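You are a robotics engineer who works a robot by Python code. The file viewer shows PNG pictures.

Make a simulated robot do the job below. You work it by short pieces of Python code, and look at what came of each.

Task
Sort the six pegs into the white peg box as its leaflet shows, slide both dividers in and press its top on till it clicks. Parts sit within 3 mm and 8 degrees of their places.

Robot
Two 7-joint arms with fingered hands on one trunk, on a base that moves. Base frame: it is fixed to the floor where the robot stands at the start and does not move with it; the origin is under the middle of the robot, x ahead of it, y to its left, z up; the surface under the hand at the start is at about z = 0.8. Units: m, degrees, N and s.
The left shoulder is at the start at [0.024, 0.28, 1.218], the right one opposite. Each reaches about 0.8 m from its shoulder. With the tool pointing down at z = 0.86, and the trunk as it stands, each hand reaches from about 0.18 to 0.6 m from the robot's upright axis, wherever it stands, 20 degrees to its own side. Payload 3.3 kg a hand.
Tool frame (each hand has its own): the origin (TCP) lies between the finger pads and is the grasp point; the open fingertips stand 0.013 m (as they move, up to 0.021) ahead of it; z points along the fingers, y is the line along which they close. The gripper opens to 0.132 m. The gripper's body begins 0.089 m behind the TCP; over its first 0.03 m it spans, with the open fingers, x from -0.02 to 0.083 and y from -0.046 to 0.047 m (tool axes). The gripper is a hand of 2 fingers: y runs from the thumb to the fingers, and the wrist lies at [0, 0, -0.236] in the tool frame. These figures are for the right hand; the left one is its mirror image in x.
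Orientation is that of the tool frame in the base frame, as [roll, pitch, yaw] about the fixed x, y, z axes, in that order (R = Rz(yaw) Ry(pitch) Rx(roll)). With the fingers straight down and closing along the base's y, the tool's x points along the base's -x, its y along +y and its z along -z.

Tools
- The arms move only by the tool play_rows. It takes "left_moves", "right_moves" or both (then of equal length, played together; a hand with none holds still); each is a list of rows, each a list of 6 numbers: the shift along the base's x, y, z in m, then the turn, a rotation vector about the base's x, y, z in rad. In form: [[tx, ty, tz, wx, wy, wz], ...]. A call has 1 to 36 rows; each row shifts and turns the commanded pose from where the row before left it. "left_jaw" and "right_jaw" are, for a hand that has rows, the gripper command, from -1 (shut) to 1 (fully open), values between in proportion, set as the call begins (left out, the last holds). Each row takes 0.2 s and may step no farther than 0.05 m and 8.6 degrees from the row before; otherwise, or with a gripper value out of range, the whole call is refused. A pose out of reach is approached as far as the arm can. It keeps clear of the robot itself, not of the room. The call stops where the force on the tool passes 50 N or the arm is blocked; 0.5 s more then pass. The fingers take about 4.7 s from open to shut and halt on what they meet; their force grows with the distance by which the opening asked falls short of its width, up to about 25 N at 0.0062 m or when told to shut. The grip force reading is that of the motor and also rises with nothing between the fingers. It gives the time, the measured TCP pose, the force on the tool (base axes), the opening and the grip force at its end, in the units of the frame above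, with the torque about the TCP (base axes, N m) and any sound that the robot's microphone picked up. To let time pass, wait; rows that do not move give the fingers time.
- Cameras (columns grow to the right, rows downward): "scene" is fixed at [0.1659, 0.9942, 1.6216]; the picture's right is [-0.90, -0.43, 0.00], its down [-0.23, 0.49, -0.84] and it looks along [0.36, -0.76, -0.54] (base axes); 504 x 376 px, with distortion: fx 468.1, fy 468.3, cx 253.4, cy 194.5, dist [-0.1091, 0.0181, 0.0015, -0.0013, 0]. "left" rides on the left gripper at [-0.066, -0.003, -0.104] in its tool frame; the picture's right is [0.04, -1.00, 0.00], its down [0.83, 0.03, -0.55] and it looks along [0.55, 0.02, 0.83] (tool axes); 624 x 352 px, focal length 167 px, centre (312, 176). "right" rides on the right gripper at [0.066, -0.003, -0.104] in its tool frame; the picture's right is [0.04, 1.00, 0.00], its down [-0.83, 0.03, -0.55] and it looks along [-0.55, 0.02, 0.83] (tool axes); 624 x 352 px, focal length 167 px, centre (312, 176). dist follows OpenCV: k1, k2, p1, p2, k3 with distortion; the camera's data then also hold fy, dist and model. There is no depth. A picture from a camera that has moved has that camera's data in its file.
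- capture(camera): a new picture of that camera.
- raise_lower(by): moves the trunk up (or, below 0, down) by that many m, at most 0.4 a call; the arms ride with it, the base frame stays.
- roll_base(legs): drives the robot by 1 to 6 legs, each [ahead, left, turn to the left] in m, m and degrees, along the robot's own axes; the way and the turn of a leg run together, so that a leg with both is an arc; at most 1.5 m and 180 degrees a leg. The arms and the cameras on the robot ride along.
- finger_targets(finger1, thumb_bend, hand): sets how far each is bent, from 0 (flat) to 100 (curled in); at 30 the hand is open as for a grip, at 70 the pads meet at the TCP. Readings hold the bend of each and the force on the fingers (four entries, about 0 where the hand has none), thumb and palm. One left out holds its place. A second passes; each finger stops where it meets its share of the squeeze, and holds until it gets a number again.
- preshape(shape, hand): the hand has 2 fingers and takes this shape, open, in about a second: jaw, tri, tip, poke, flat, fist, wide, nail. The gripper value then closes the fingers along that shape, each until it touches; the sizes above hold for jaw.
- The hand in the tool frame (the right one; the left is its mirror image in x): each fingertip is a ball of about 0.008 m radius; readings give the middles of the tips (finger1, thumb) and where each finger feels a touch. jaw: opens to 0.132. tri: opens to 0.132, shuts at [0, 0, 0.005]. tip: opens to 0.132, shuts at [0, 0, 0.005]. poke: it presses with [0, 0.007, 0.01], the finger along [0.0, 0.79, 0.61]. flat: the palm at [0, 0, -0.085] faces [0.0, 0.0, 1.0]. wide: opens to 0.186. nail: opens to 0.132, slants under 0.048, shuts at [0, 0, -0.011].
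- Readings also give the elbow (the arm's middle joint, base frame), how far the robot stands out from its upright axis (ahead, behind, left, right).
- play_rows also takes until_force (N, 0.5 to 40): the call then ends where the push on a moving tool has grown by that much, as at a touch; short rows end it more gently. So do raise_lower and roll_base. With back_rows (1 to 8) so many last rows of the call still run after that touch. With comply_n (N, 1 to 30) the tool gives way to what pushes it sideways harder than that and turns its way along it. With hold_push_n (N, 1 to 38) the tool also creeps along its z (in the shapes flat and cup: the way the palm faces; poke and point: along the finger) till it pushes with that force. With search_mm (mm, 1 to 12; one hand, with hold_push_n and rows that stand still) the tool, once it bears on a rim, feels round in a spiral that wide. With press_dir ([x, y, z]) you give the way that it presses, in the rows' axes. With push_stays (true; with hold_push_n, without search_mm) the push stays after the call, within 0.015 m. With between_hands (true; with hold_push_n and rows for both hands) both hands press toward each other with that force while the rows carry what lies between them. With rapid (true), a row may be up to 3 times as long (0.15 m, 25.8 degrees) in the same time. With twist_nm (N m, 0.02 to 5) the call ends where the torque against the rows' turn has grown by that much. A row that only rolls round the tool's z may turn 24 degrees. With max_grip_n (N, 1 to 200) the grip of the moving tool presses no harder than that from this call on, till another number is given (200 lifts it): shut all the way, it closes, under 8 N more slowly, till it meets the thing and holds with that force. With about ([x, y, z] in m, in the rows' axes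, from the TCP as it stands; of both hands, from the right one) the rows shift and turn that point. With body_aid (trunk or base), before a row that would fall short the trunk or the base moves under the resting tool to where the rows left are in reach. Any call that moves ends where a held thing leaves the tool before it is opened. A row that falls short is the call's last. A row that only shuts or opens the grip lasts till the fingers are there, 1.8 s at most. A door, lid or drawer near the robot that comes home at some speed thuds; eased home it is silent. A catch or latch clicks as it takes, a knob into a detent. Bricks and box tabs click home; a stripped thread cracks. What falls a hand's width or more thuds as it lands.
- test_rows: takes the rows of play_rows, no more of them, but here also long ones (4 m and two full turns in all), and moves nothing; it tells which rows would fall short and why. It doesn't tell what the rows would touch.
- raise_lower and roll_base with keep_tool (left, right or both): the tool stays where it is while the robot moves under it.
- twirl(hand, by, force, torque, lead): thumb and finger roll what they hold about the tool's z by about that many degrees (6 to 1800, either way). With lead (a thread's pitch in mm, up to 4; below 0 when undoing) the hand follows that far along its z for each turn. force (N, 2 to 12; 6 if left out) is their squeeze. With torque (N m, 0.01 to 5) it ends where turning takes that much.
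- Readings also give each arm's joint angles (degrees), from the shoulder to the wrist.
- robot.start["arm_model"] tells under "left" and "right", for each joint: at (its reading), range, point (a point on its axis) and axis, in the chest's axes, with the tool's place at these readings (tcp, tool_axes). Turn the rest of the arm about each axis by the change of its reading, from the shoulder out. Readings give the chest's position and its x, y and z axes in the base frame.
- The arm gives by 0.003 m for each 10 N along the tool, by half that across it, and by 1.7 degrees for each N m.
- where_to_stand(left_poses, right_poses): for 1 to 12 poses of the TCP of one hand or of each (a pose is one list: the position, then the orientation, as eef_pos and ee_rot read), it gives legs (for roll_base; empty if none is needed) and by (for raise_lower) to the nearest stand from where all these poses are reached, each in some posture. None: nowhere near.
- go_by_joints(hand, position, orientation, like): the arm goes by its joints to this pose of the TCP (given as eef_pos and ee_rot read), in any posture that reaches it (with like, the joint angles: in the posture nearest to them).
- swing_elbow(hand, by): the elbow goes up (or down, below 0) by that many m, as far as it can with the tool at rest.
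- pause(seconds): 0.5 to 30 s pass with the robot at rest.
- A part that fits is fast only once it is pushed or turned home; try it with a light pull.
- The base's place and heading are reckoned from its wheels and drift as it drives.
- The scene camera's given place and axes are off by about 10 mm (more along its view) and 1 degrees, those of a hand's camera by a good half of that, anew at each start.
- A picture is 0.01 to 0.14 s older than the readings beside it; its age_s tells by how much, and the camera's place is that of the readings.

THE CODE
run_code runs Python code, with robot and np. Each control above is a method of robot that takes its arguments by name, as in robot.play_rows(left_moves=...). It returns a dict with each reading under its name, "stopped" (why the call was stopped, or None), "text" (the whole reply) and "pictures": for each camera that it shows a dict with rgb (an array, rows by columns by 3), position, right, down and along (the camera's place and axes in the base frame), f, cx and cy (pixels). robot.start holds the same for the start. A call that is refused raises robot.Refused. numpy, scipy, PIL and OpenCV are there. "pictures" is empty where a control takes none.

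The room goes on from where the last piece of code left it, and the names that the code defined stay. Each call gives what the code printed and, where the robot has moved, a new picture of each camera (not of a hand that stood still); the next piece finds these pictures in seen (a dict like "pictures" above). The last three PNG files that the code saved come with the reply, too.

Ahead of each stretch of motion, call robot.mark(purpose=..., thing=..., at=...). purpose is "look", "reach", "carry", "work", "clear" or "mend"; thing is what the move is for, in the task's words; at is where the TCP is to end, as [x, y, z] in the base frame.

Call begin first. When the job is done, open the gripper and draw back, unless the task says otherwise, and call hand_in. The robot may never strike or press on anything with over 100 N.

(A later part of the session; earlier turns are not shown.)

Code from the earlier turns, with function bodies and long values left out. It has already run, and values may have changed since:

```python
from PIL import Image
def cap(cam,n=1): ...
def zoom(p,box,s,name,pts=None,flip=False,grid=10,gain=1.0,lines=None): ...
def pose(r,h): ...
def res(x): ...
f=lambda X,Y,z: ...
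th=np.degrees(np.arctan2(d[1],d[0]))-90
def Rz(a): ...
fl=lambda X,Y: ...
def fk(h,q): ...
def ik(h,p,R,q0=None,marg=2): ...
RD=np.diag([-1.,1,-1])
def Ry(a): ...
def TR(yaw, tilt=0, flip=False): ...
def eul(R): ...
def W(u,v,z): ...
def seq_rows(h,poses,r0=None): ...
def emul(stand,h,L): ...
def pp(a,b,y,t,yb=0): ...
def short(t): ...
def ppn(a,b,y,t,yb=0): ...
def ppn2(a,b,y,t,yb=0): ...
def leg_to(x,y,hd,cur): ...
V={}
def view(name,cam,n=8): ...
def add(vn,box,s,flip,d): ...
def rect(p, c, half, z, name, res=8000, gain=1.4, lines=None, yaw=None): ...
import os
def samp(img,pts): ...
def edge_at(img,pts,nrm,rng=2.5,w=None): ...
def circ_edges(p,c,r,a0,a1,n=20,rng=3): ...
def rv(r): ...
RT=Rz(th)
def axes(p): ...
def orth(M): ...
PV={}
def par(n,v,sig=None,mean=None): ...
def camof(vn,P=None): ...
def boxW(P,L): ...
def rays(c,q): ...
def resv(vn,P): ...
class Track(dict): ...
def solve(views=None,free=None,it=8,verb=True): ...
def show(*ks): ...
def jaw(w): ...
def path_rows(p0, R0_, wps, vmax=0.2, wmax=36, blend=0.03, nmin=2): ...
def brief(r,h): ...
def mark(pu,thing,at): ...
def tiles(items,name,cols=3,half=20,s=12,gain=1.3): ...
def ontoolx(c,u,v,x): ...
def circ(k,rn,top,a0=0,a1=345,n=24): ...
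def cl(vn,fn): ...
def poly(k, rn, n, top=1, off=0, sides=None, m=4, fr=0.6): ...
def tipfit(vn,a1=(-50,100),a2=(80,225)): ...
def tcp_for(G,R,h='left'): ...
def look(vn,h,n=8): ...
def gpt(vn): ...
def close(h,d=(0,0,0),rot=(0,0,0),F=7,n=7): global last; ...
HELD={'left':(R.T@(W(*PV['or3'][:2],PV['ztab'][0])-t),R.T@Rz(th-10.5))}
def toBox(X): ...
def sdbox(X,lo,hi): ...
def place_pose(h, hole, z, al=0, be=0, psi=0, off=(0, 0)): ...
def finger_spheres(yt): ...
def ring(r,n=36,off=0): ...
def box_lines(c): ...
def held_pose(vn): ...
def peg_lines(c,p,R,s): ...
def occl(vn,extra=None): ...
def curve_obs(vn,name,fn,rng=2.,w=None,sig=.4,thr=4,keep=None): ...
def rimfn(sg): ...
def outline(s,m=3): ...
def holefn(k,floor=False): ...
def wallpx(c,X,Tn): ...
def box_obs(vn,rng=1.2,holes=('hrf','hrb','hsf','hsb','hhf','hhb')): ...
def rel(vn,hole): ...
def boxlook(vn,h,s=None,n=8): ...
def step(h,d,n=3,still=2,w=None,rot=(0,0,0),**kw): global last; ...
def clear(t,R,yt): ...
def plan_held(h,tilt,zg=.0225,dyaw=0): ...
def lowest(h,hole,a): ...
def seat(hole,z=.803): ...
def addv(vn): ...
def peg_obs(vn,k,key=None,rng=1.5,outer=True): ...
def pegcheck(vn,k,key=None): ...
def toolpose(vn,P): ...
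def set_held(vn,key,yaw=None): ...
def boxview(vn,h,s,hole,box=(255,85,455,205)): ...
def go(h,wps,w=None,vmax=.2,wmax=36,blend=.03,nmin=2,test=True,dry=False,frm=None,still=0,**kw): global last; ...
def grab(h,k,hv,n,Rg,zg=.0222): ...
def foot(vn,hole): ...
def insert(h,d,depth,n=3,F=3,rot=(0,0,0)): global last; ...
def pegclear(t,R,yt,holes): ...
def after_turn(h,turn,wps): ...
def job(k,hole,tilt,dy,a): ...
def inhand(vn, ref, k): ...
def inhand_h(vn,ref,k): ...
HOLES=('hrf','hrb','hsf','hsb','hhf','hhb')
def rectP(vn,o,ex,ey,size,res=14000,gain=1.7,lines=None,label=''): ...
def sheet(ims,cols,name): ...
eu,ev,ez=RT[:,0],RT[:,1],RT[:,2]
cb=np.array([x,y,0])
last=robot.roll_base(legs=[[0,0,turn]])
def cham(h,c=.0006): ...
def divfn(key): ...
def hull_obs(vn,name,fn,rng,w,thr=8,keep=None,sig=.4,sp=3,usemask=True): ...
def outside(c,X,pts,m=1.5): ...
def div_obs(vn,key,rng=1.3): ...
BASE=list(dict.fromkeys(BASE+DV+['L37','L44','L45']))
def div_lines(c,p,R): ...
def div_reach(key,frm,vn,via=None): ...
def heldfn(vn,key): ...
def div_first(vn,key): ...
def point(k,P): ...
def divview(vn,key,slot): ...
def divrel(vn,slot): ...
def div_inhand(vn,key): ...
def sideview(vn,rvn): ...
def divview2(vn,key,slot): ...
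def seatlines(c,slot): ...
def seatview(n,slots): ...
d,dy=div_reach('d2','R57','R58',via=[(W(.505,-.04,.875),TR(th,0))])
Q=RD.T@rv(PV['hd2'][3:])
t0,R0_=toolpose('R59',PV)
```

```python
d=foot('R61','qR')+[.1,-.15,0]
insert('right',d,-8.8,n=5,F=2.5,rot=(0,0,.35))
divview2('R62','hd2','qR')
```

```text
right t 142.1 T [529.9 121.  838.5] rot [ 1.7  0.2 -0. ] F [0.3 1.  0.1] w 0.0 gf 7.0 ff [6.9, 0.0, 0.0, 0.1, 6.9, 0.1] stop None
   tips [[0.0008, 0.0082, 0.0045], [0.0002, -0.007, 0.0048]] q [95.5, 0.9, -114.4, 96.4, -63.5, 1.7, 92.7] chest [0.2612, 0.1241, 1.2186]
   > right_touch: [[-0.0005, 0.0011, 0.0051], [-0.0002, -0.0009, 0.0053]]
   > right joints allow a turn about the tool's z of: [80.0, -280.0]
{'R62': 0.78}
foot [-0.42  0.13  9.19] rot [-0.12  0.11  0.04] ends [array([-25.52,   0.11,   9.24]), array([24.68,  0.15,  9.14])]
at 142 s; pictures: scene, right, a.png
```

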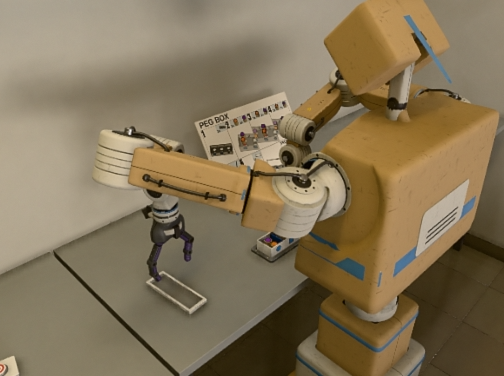

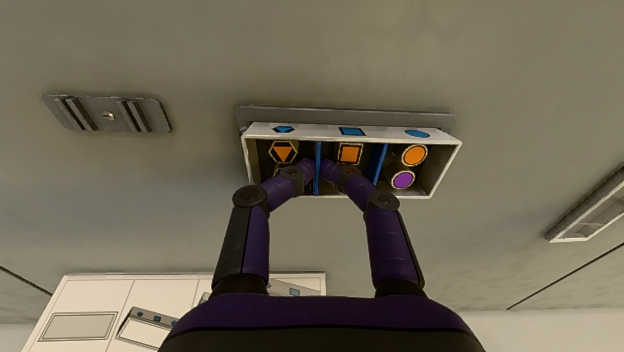

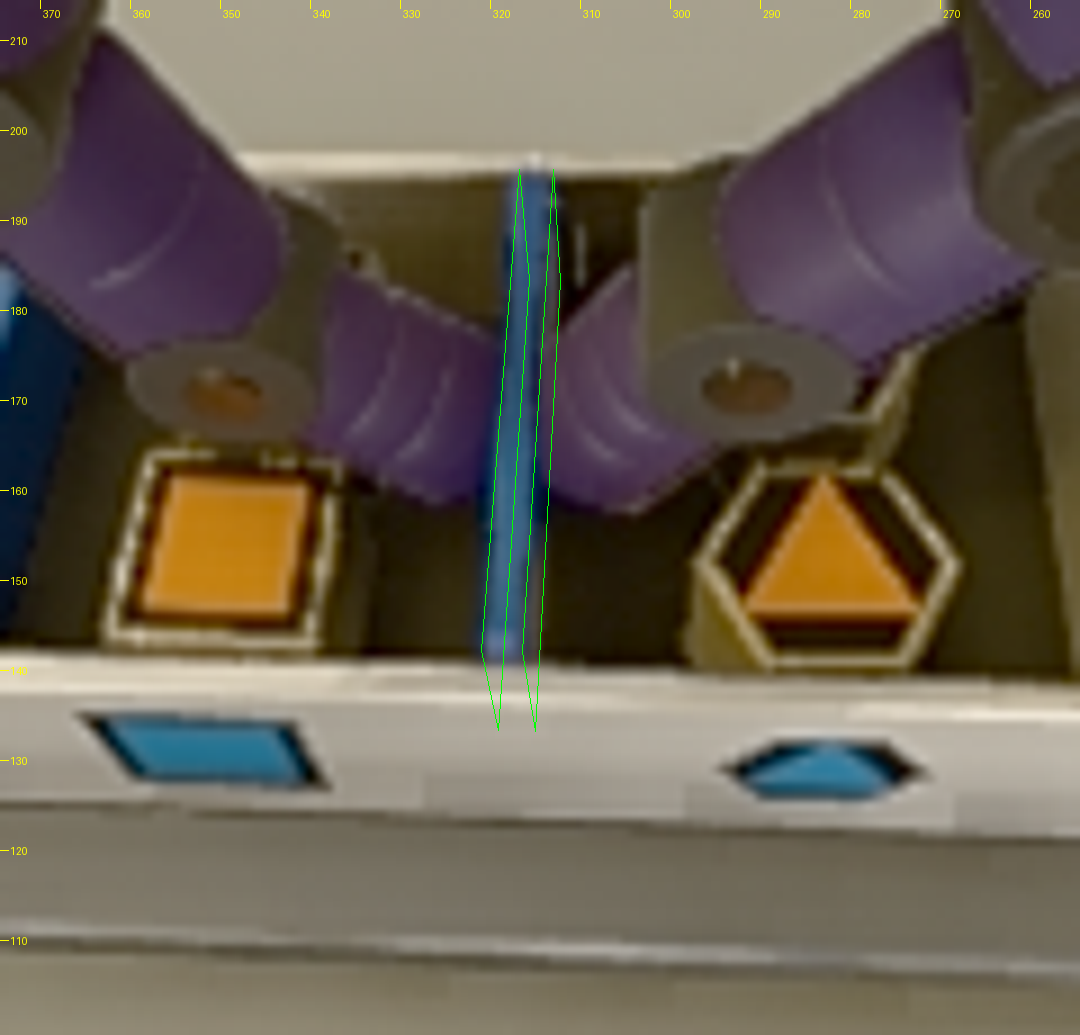

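```python
t,R=toolpose('R62',PV); up=(t+[0,0,.035],R)
mark('clear','second divider',up[0])
step('right',(0,.4,0),n=1,still=2,w=.006)
go('right',[up],frm='R62',vmax=.08,test=False)
look('R63','right',8); occl('R63')
for rng in(1.6,1.2,1.): qb=box_obs('R63',rng,holes=()); solve(['R63'],['v_R63'],it=3,verb=rng==1.)
c=camof('R63'); zoom(V['R63'],(235,100,450,195),7,'a.png',lines=seatlines(c,'qL')+seatlines(c,'qR')+sum([peg_lines(c,*seat(k))[1:] for k in HOLES],[]),flip=True,gain=1.6)
ims=[]
for vn,b in(('R57',(485,108,624,233)),('R62',(530,125,624,250))):
    zoom(V[vn],b,6,'/tmp/b.bmp',gain=1.4,flip=True); ims.append(Image.open('/tmp/b.bmp').copy())
sheet(ims,2,'b.png'); Image.open('b.png').crop((0,0,1400,750)).save('b.png')
ims=[]
for vn,b in(('L7',(0,10,125,190)),('L14',(0,0,125,180))):
    zoom(V[vn],b,6,'/tmp/b.bmp',gain=1.4); ims.append(Image.open('/tmp/b.bmp').copy())
sheet(ims,2,'c.png')
```

```text
right t 143.5 T [530.1 121.4 838.3] rot [ 1.8  0.3 -0. ] F [ 0.2 -0.9  0.1] w 0.0043 gf 0.0 ff [0.0, 0.0, 0.0, 0.0, 0.0, 0.0] stop None
   tips [[-0.0004, 0.011, 0.006], [0.0005, -0.0103, 0.0051]] q [95.5, 0.8, -114.4, 96.2, -63.4, 1.7, 92.6] chest [0.2612, 0.1241, 1.2186]
   > left_mean force: [0.15, 0.03, 0.04]
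   > right_mean force: [0.29, 0.47, 0.25]
   > right joints allow a turn about the tool's z of: [80.0, -280.0]
right t 144.8 T [529.  121.4 875.3] rot [ 1.8  0.2 -0. ] F [ 1.1 -0.2  0.3] w 0.0043 gf 0.0 ff [0.0, 0.0, 0.0, 0.0, 0.0, 0.1] stop None
   tips [[-0.0004, 0.011, 0.006], [0.0005, -0.0103, 0.0051]] q [100.9, 1.9, -111.7, 100.1, -65.3, 5.7, 95.4] chest [0.2599, 0.1243, 1.2165]
   > right joints allow a turn about the tool's z of: [80.0, -240.0]
{'R63': 0.76}
at 145 s; pictures: scene, right, a.png, b.png, c.png
```

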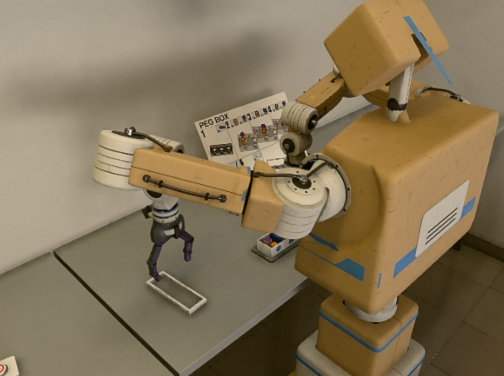

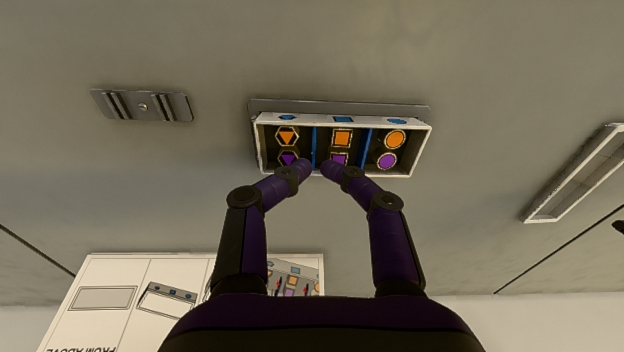

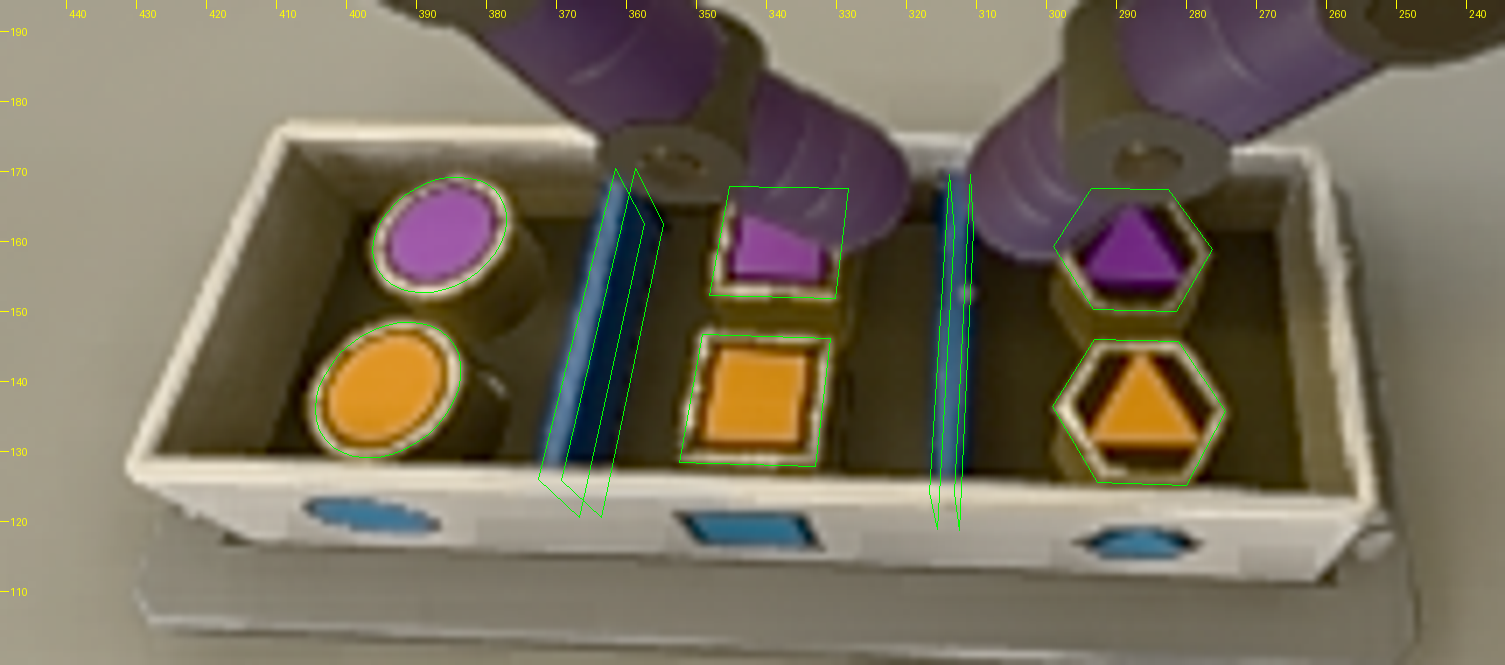

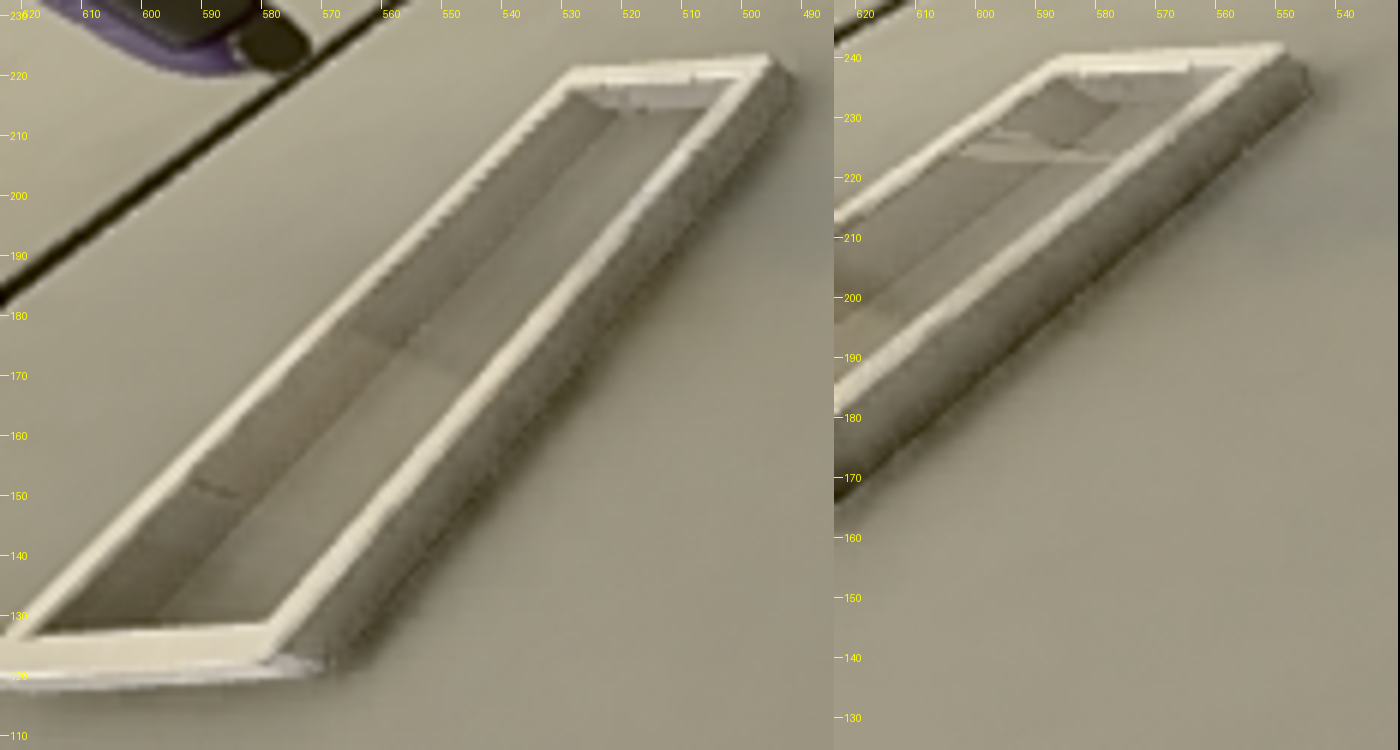

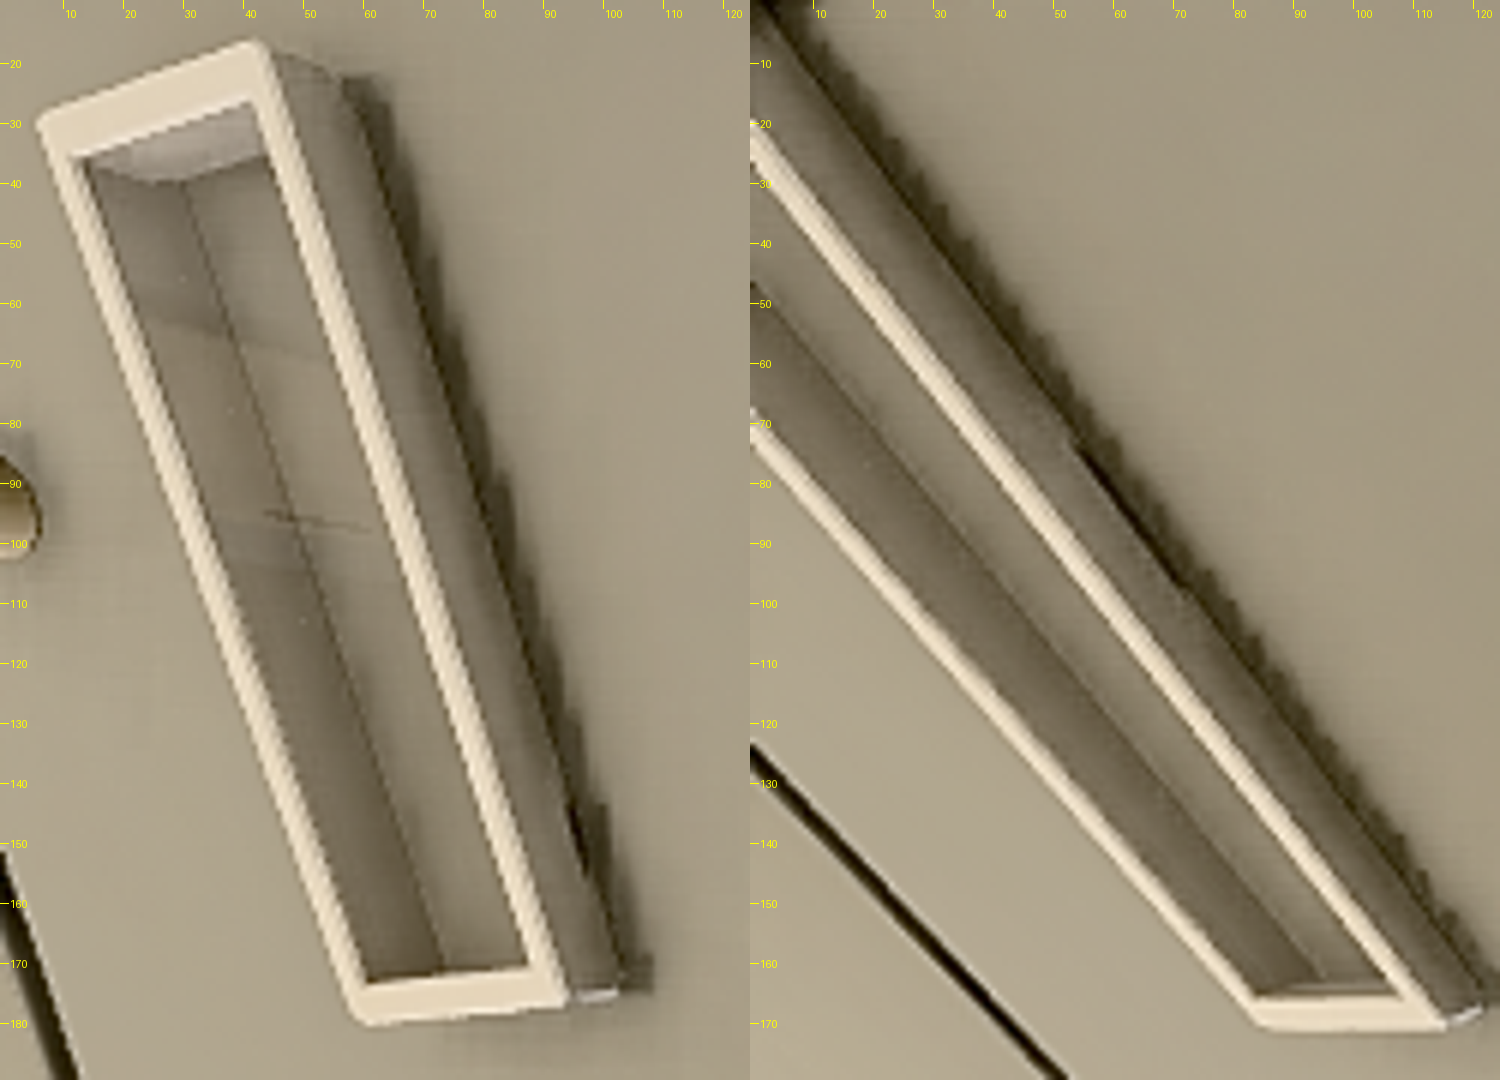

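```python
par('win',[.075,.022],.005)
def lidpts(P,a,b,z):
    X=[];T_=[]
    for (p0,p1,n) in(((a,-b),(a,b),8),((a,b),(-a,b),16),((-a,b),(-a,-b),8),((-a,-b),(a,-b),16)):
        p0=np.array([*p0,z]);p1=np.array([*p1,z]); f=np.linspace(.5/n+.02,1-.5/n-.02,n)[:,None]; X.append(p0+(p1-p0)*f); T_.append(np.tile((p1-p0)/np.linalg.norm(p1-p0),(n,1)))
    return np.vstack(X),np.vstack(T_)
def lid_world(P): 
    l=P['lid']; return RT@[l[0],l[1],P['ztab'][0]+P['lidd'][2]],RT@rv([0,0,l[2]])
def lidfn(which,posefn=lid_world):
    def fn(P):
        a,b=P[which][:2]; X,T_=lidpts(P,a,b,0); p,R=posefn(P); return p+X@R.T,T_@R.T
    return fn
def lid_obs(vn,rng,posefn=lid_world):
    return np.vstack([curve_obs(vn,'lid_o',lidfn('lidd',posefn),rng,[-1,-1,-1],thr=15),curve_obs(vn,'lid_i',lidfn('win',posefn),rng,[1,1,1],thr=15)])
look('L63','left',10); occl('L63'); occl('L10'); occl('L11'); V['L63']['mask']|=V['L55']['mask']
for rng in(1.6,1.1): box_obs('L63',rng,holes=()); solve(['L63'],['v_L63'],it=3,verb=False)
LV=['L6','L7','L10','L11','L63','R25','R57','R63','L25']
for it,rng in enumerate((2.5,1.8,1.2,1.)):
    Q={vn:lid_obs(vn,rng) for vn in LV}
    solve(LV,['lid','lidd','win']+(['v_L10','v_L11'] if it>1 else []),it=3,verb=False)
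BASE=list(dict.fromkeys(BASE+LV)); solve(BASE,it=3)
Q={vn:lid_obs(vn,1.) for vn in LV}; solve(BASE,it=2,verb=False)
show('lid','lidd','win','ztab','rim','wall','box','v_L63','st4','m_left')
p,R=lid_world(PV); ims=[]
for vn,s in(('L7',-1),('L16',-1),('R62',-1),('L11',1),('L23',-1),('L38',-1)):
    ims.append(rectP(vn,p+R@[0,s*.029,-.006],R[:,0],ez,(.19,.022),res=7500,gain=1.2))
sheet(ims,1,'b.png'); ims=[]
for vn in('L18','L19','L33','L35','L25','L2'):
    ims.append(rectP(vn,p+R@[.083,0,-.006],R[:,1],ez,(.08,.03),res=9000,gain=1.2))
sheet(ims,2,'c.png')
zoom(V['L63'],(265,20,365,200),6,'a.png',pts=Q['L63'],gain=1.2)
```

```text
{'R0': 0.65, 'S0': 0.68, 'L1': 0.43, 'R1': 0.57, 'L2': 0.68, 'L3': 0.59, 'L4': 0.52, 'L6': 0.71, 'L7': 0.82, 'L8': 0.68, 'L10': 0.39, 'L13': 0.53, 'L14': 0.78, 'L18': 0.5, 'L21': 0.64, 'L22': 0.68, 'R25': 0.64, 'L25': 0.66, 'R26': 0.49, 'R29': 0.54, 'R30': 0.53, 'L33': 0.59, 'L36': 0.59, 'L38': 0.74, 'R32': 0.75, 'R49': 0.57, 'L37': 0.71, 'L44': 0.57, 'L45': 0.62, 'L11': 0.4, 'L63': 0.78, 'R57': 0.61, 'R63': 0.6}
lid [580.4 504.9  81.3] +- [0.3 0.3 1.1]
lidd [83.  29.1 10.5] +- [0.1 0.  0.4]
win [74.7 22.9] +- [0.1 0. ]
ztab [799.5] +- [0.5]
rim [ 27.4  81.5 835.6] +- [0.  0.1 0.4]
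wall [1.6] +- [0.]
box [529.8 150.9  -0.5] +- [0.2 0.2 0.7]
v_L63 [-0.1  0.  -0.5  0.3 -0.7  1.1] +- [0.4 0.4 0.4 1.2 1.6 1.1]
st4 [-0.5 -0.3 -0.2 -0.8  0.6  2.4] +- [0.7 0.8 0.3 0.8 0.7 1.1]
m_left [ 7.4  7.   3.2  1.8 -2.3 -8.2] +- [0.2 0.2 0.4 0.6 0.8 0.6]
at 145 s; pictures: b.png, c.png, a.png
```

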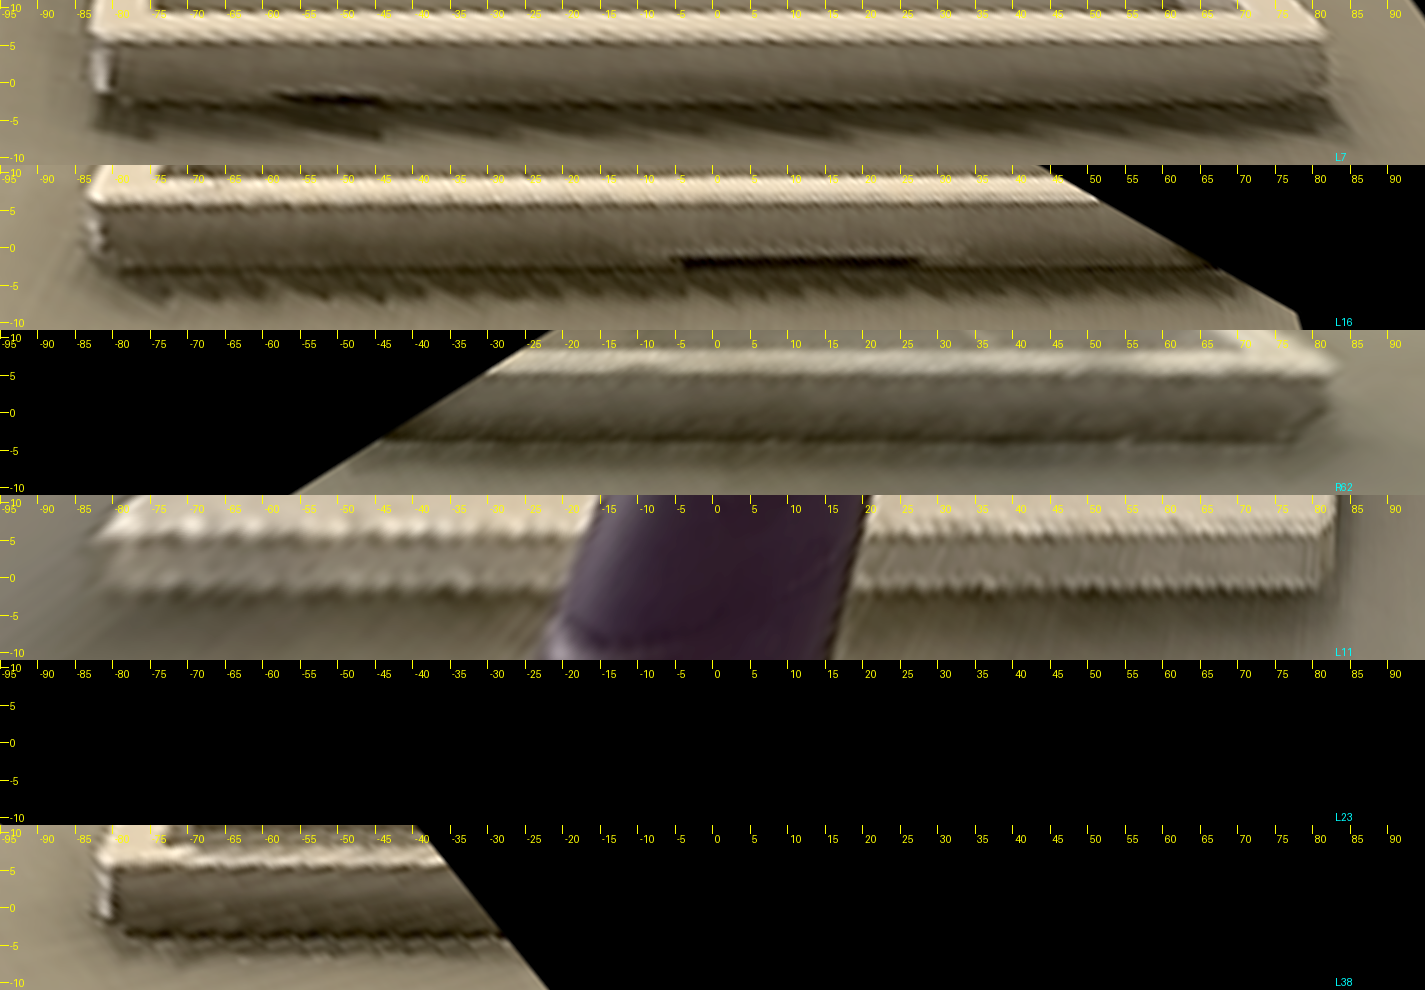

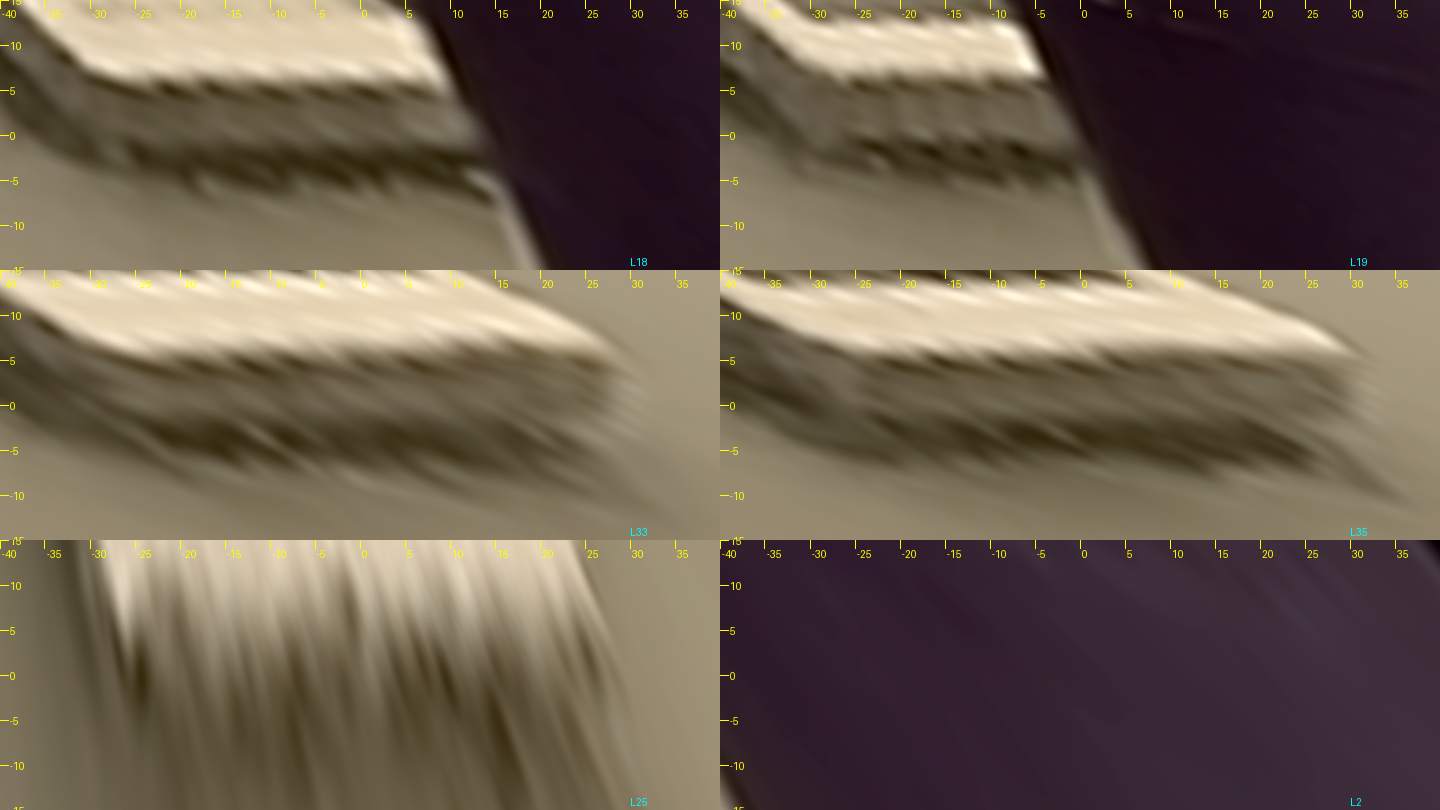

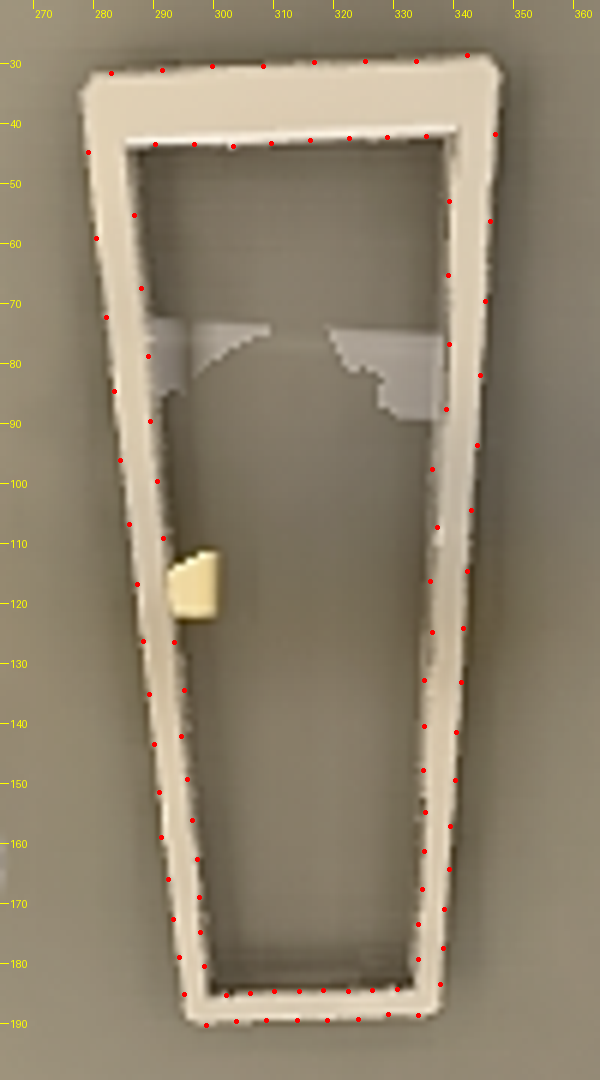

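```python
Rg=TR(th+np.degrees(PV['lid'][2]),0); G=W(*PV['lid'][:2],.8090)
Bc=boxW(PV,[0,0,0])[0]
print(after_turn('left',-20,[(Rz(-20)@(G+[0,0,.07]-cb)+cb,Rz(-20)@Rg),(W(.58,.25,.885),TR(th+40)),(Bc+[0,0,.88],TR(th+90)),(Bc+[0,0,.84],TR(th+90)),(Bc+[0,0,.86]+.07*ev,TR(th+90)),(Bc+[0,0,.86]-.07*ev,TR(th+90))]))
def both(lw,rw,lfrm,rfrm,lv=.1,rvv=.16,still=2,**kw):
    global last
    a=path_rows(*toolpose(lfrm,PV),lw,lv,36,.012); b=path_rows(*toolpose(rfrm,PV),rw,rvv,36,.02); n=max(len(a),len(b))
    a=path_rows(*toolpose(lfrm,PV),lw,lv,36,.012,n)+[[0]*6]*still; b=path_rows(*toolpose(rfrm,PV),rw,rvv,36,.02,n)+[[0]*6]*still
    t=robot.test_rows(left_moves=a,right_moves=b)['text']; assert t.startswith('every'),t
    last=robot.play_rows(left_moves=a,right_moves=b,**kw); brief(last,'left')
mark('reach','top',tcp_for(G,Rg))
both([(tcp_for(G+[0,0,.03],Rg),Rg),(tcp_for(G,Rg),Rg)],[(W(.58,.01,.90),TR(th+15,0))],'L63','R63',left_jaw=jaw(.072),right_jaw=jaw(.1))
look('L64','left'); occl('L64')
for rng in(2.5,1.5,1.): q=lid_obs('L64',rng); solve(['L64'],['v_L64'],it=3,verb=rng==1.)
show('v_L64'); c=camof('L64'); d=W(*PV['lid'][:2],.8078)-gpt('L64'); dy=np.degrees(PV['lid'][2])-eul(RT.T@c['R']@RD.T)[2]; print(RT.T@d*1000,dy,eul(RT.T@c['R']@RD.T))
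zoom(V['L64'],(225,0,415,260),4,'a.png',pts=q,gain=1.2)
```

```text
OK
left t 146.6 T [581.  504.3 814.4] rot [-0.1  0.   4.2] F [-0.6 -0.6  2.8] w 0.073 gf 0.1 ff [2.0, 0.0, 0.1, 0.1, 0.0, 0.0] stop None
   tips [[0.0, 0.0441, 0.005], [0.0005, -0.045, 0.0051]] q [96.9, 40.9, -124.1, 101.9, -59.3, -1.9, -114.1] chest [0.2598, 0.1235, 1.2176]
   > left_mean force: [-0.01, -0.06, 2.15]
   > left_touch: [[-0.0003, 0.0461, 0.0146], -]
   > right_mean force: [-0.35, -0.38, -0.27]
   > left joints allow a turn about the tool's z of: [60.0, -290.0]
   > right joints allow a turn about the tool's z of: [110.0, -240.0]
{'L64': 0.89}
v_L64 [-0.1 -0.7  0.2 -0.5 -2.1 -1.1] +- [0.1 0.  0.1 1.7 1.4 0.8]
[ 0.448   0.2143 -2.0715] 0.1542597785588642 [-0.0645 -0.0863  4.5039]
at 147 s; pictures: scene, right, left, a.png
```

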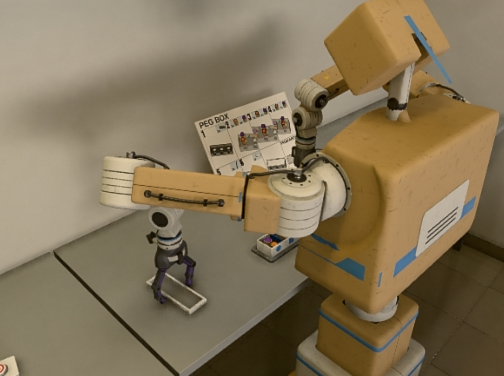

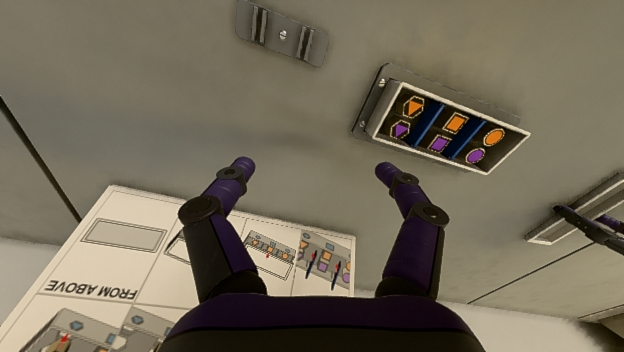

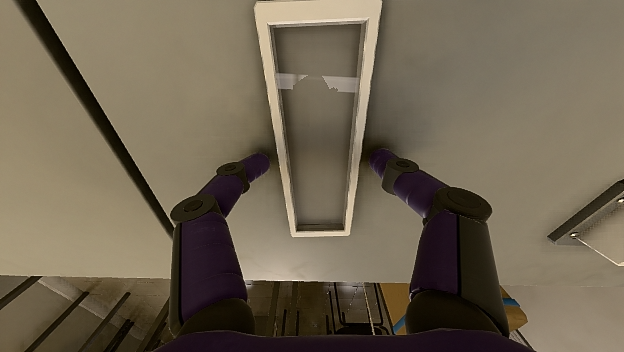

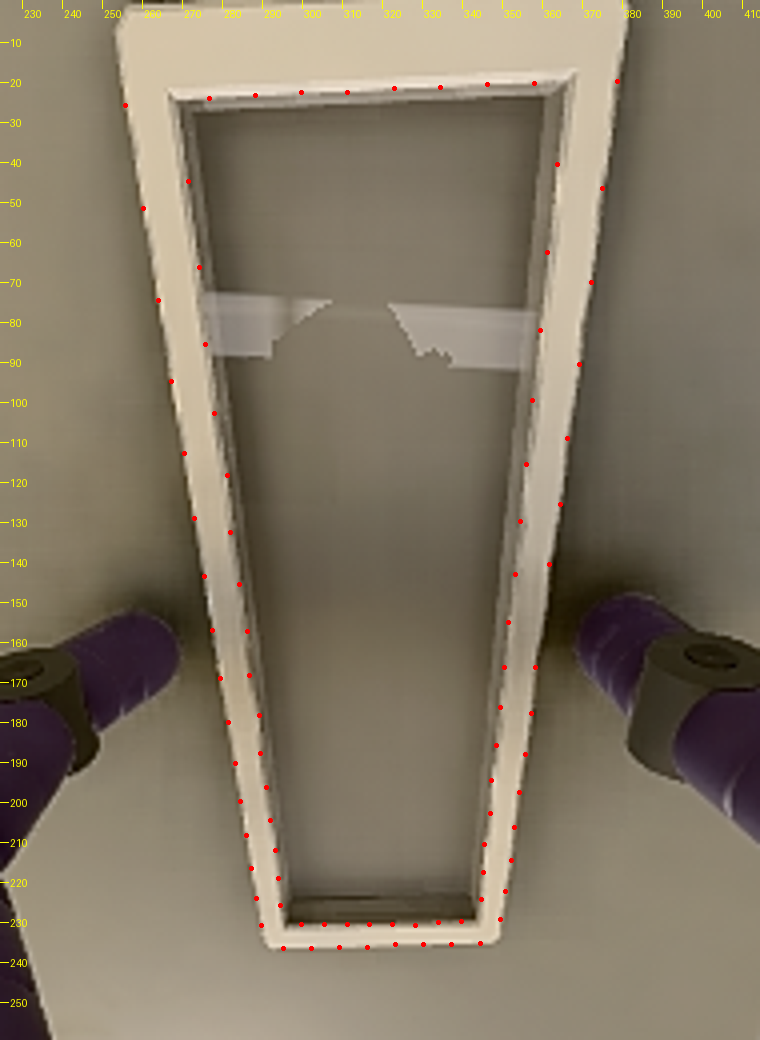

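```python
zoom(V['L64'],(112,40,512,320),3,'a.png',grid=20)
s=cap('scene',6)
zoom(s,(0,0,504,376),2,'b.png',grid=20)
```

```text
at 147 s; pictures: a.png, b.png
```

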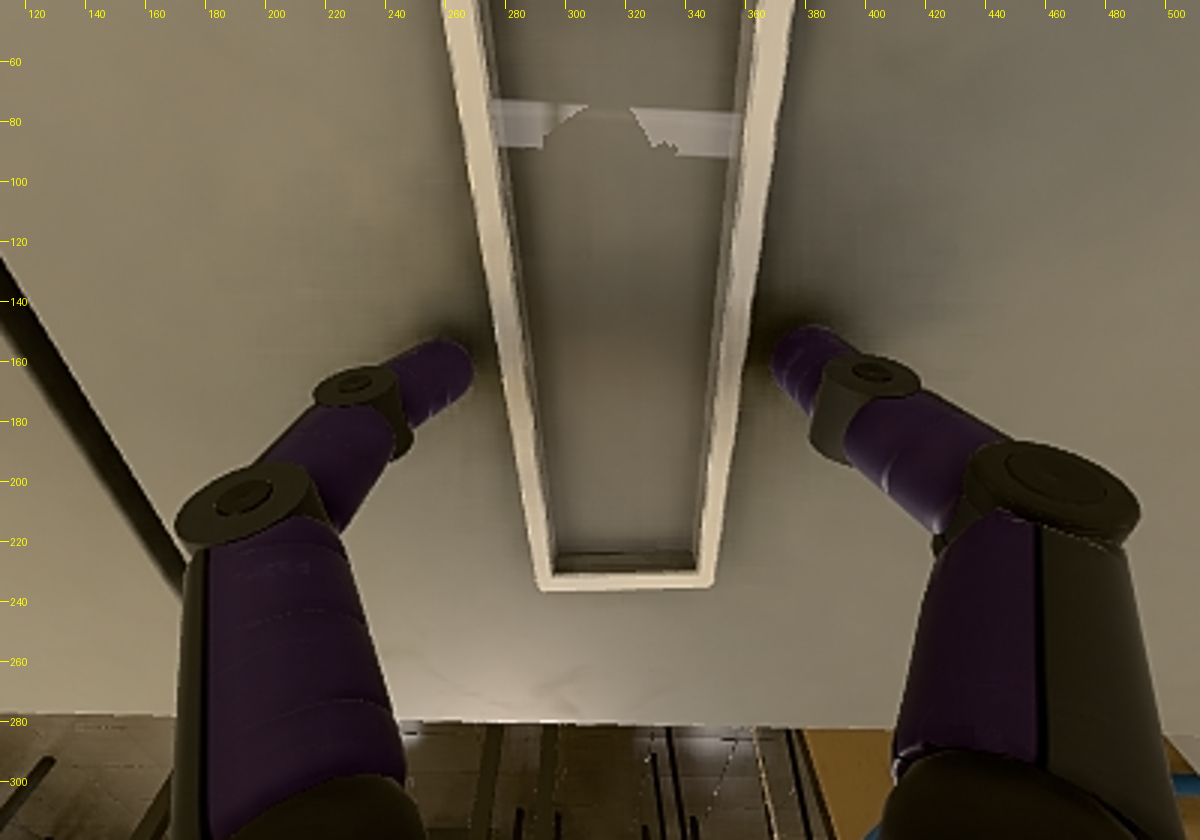

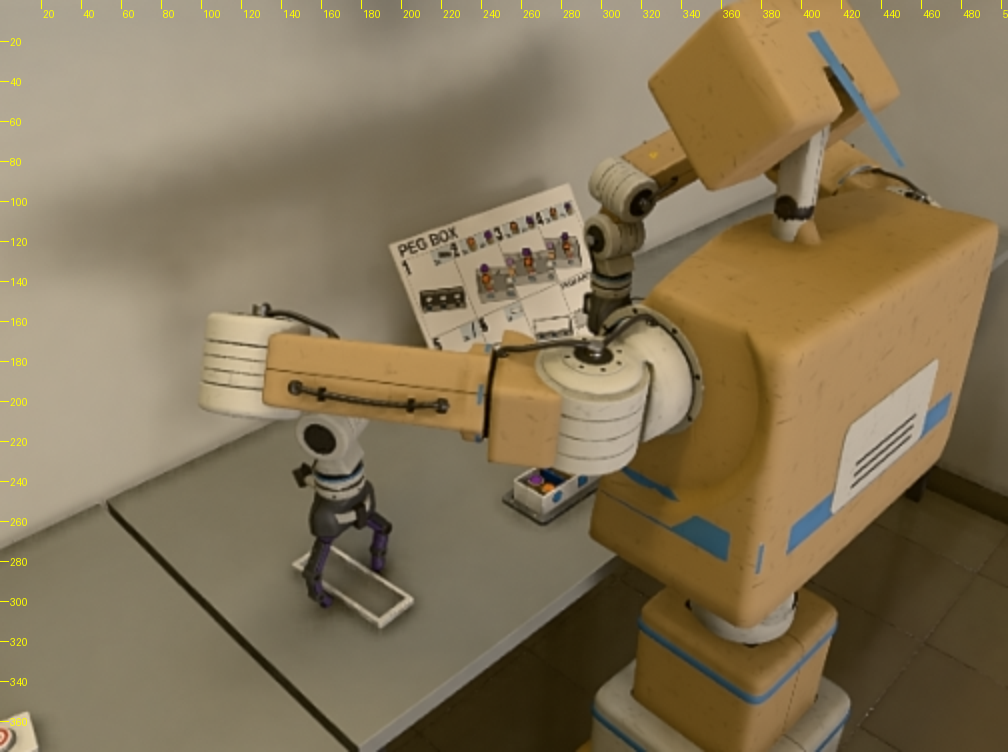

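```python
p,R=pose(last,'left')
mark('reach','top of the peg box',p)
close('left',RT@np.array([.0004,.0002,0]),F=8,n=7)
look('L65','left',8)
zoom(V['L65'],(212,40,412,260),5,'a.png',grid=20)
```

```text
left t 149.2 T [581.3 504.3 814. ] rot [-0.2 -0.1  4.3] F [-1.2  1.   1.2] w 0.0532 gf 8.2 ff [8.6, 0.0, 0.1, 0.1, 7.2, 0.0] stop None
   tips [[-0.0002, 0.0373, 0.0053], [-0.0008, -0.0336, 0.0056]] q [96.8, 40.9, -124.1, 101.9, -59.2, -1.9, -114.2] chest [0.2599, 0.1236, 1.2176]
   > left_mean force: [-0.05, 0.4, 0.85]
   > left_touch: [[-0.0003, 0.0314, 0.0059], [0.0005, -0.0263, 0.005]]
   > right_mean force: [-0.07, 0.22, -0.07]
   > left joints allow a turn about the tool's z of: [60.0, -290.0]
at 149 s; pictures: scene, left, a.png
```

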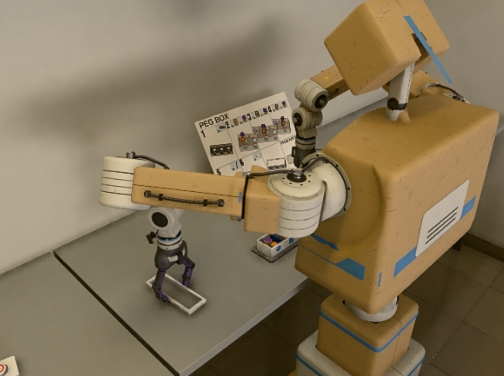

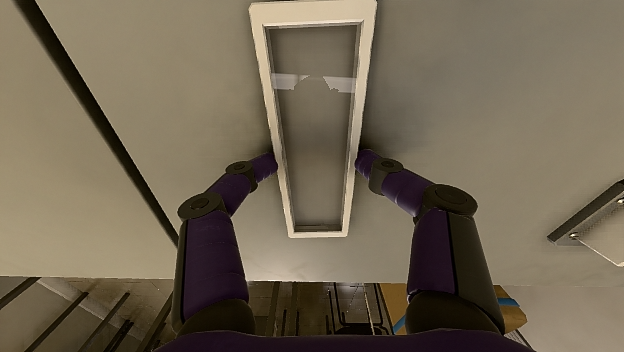

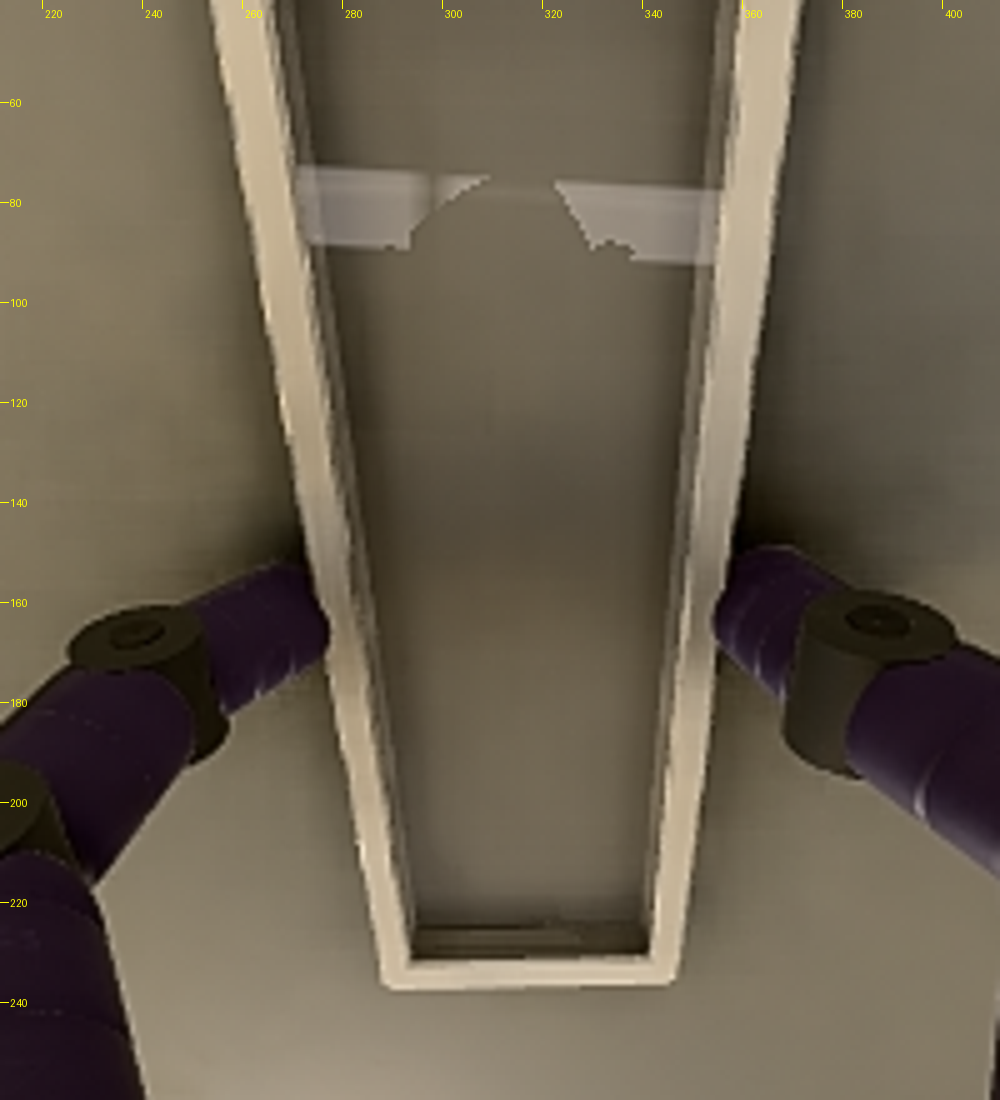

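```python
mark('carry','top of the peg box',Bc+np.array([0,0,.847]))
rows=[[0,0,z,0,0,0] for z in(.003,.007,.012,.016,.016,.011,.005)]
last=robot.play_rows(left_moves=rows); brief(last,'left')
look('L66','left',8)
r=cap('right',4)
zoom(V['L66'],(162,0,462,260),4,'a.png',grid=20)
zoom(r,(0,0,624,352),2,'b.png',grid=40)
```

```text
left t 151.8 T [580.5 503.4 883.1] rot [-0.2 -0.2  4.3] F [-1.2  0.  -1.1] w 0.0532 gf 7.6 ff [7.2, 0.1, 0.0, 0.1, 7.3, 0.0] stop None
   tips [[-0.0002, 0.0373, 0.0053], [-0.0008, -0.0336, 0.0056]] q [106.6, 43.8, -120.5, 108.5, -67.6, 4.2, -110.7] chest [0.26, 0.1236, 1.2175]
   > left_touch: [[-0.0002, 0.0306, 0.0051], [0.0, -0.0266, 0.0047]]
   > left joints allow a turn about the tool's z of: [60.0, -280.0]
at 152 s; pictures: scene, left, a.png, b.png
```

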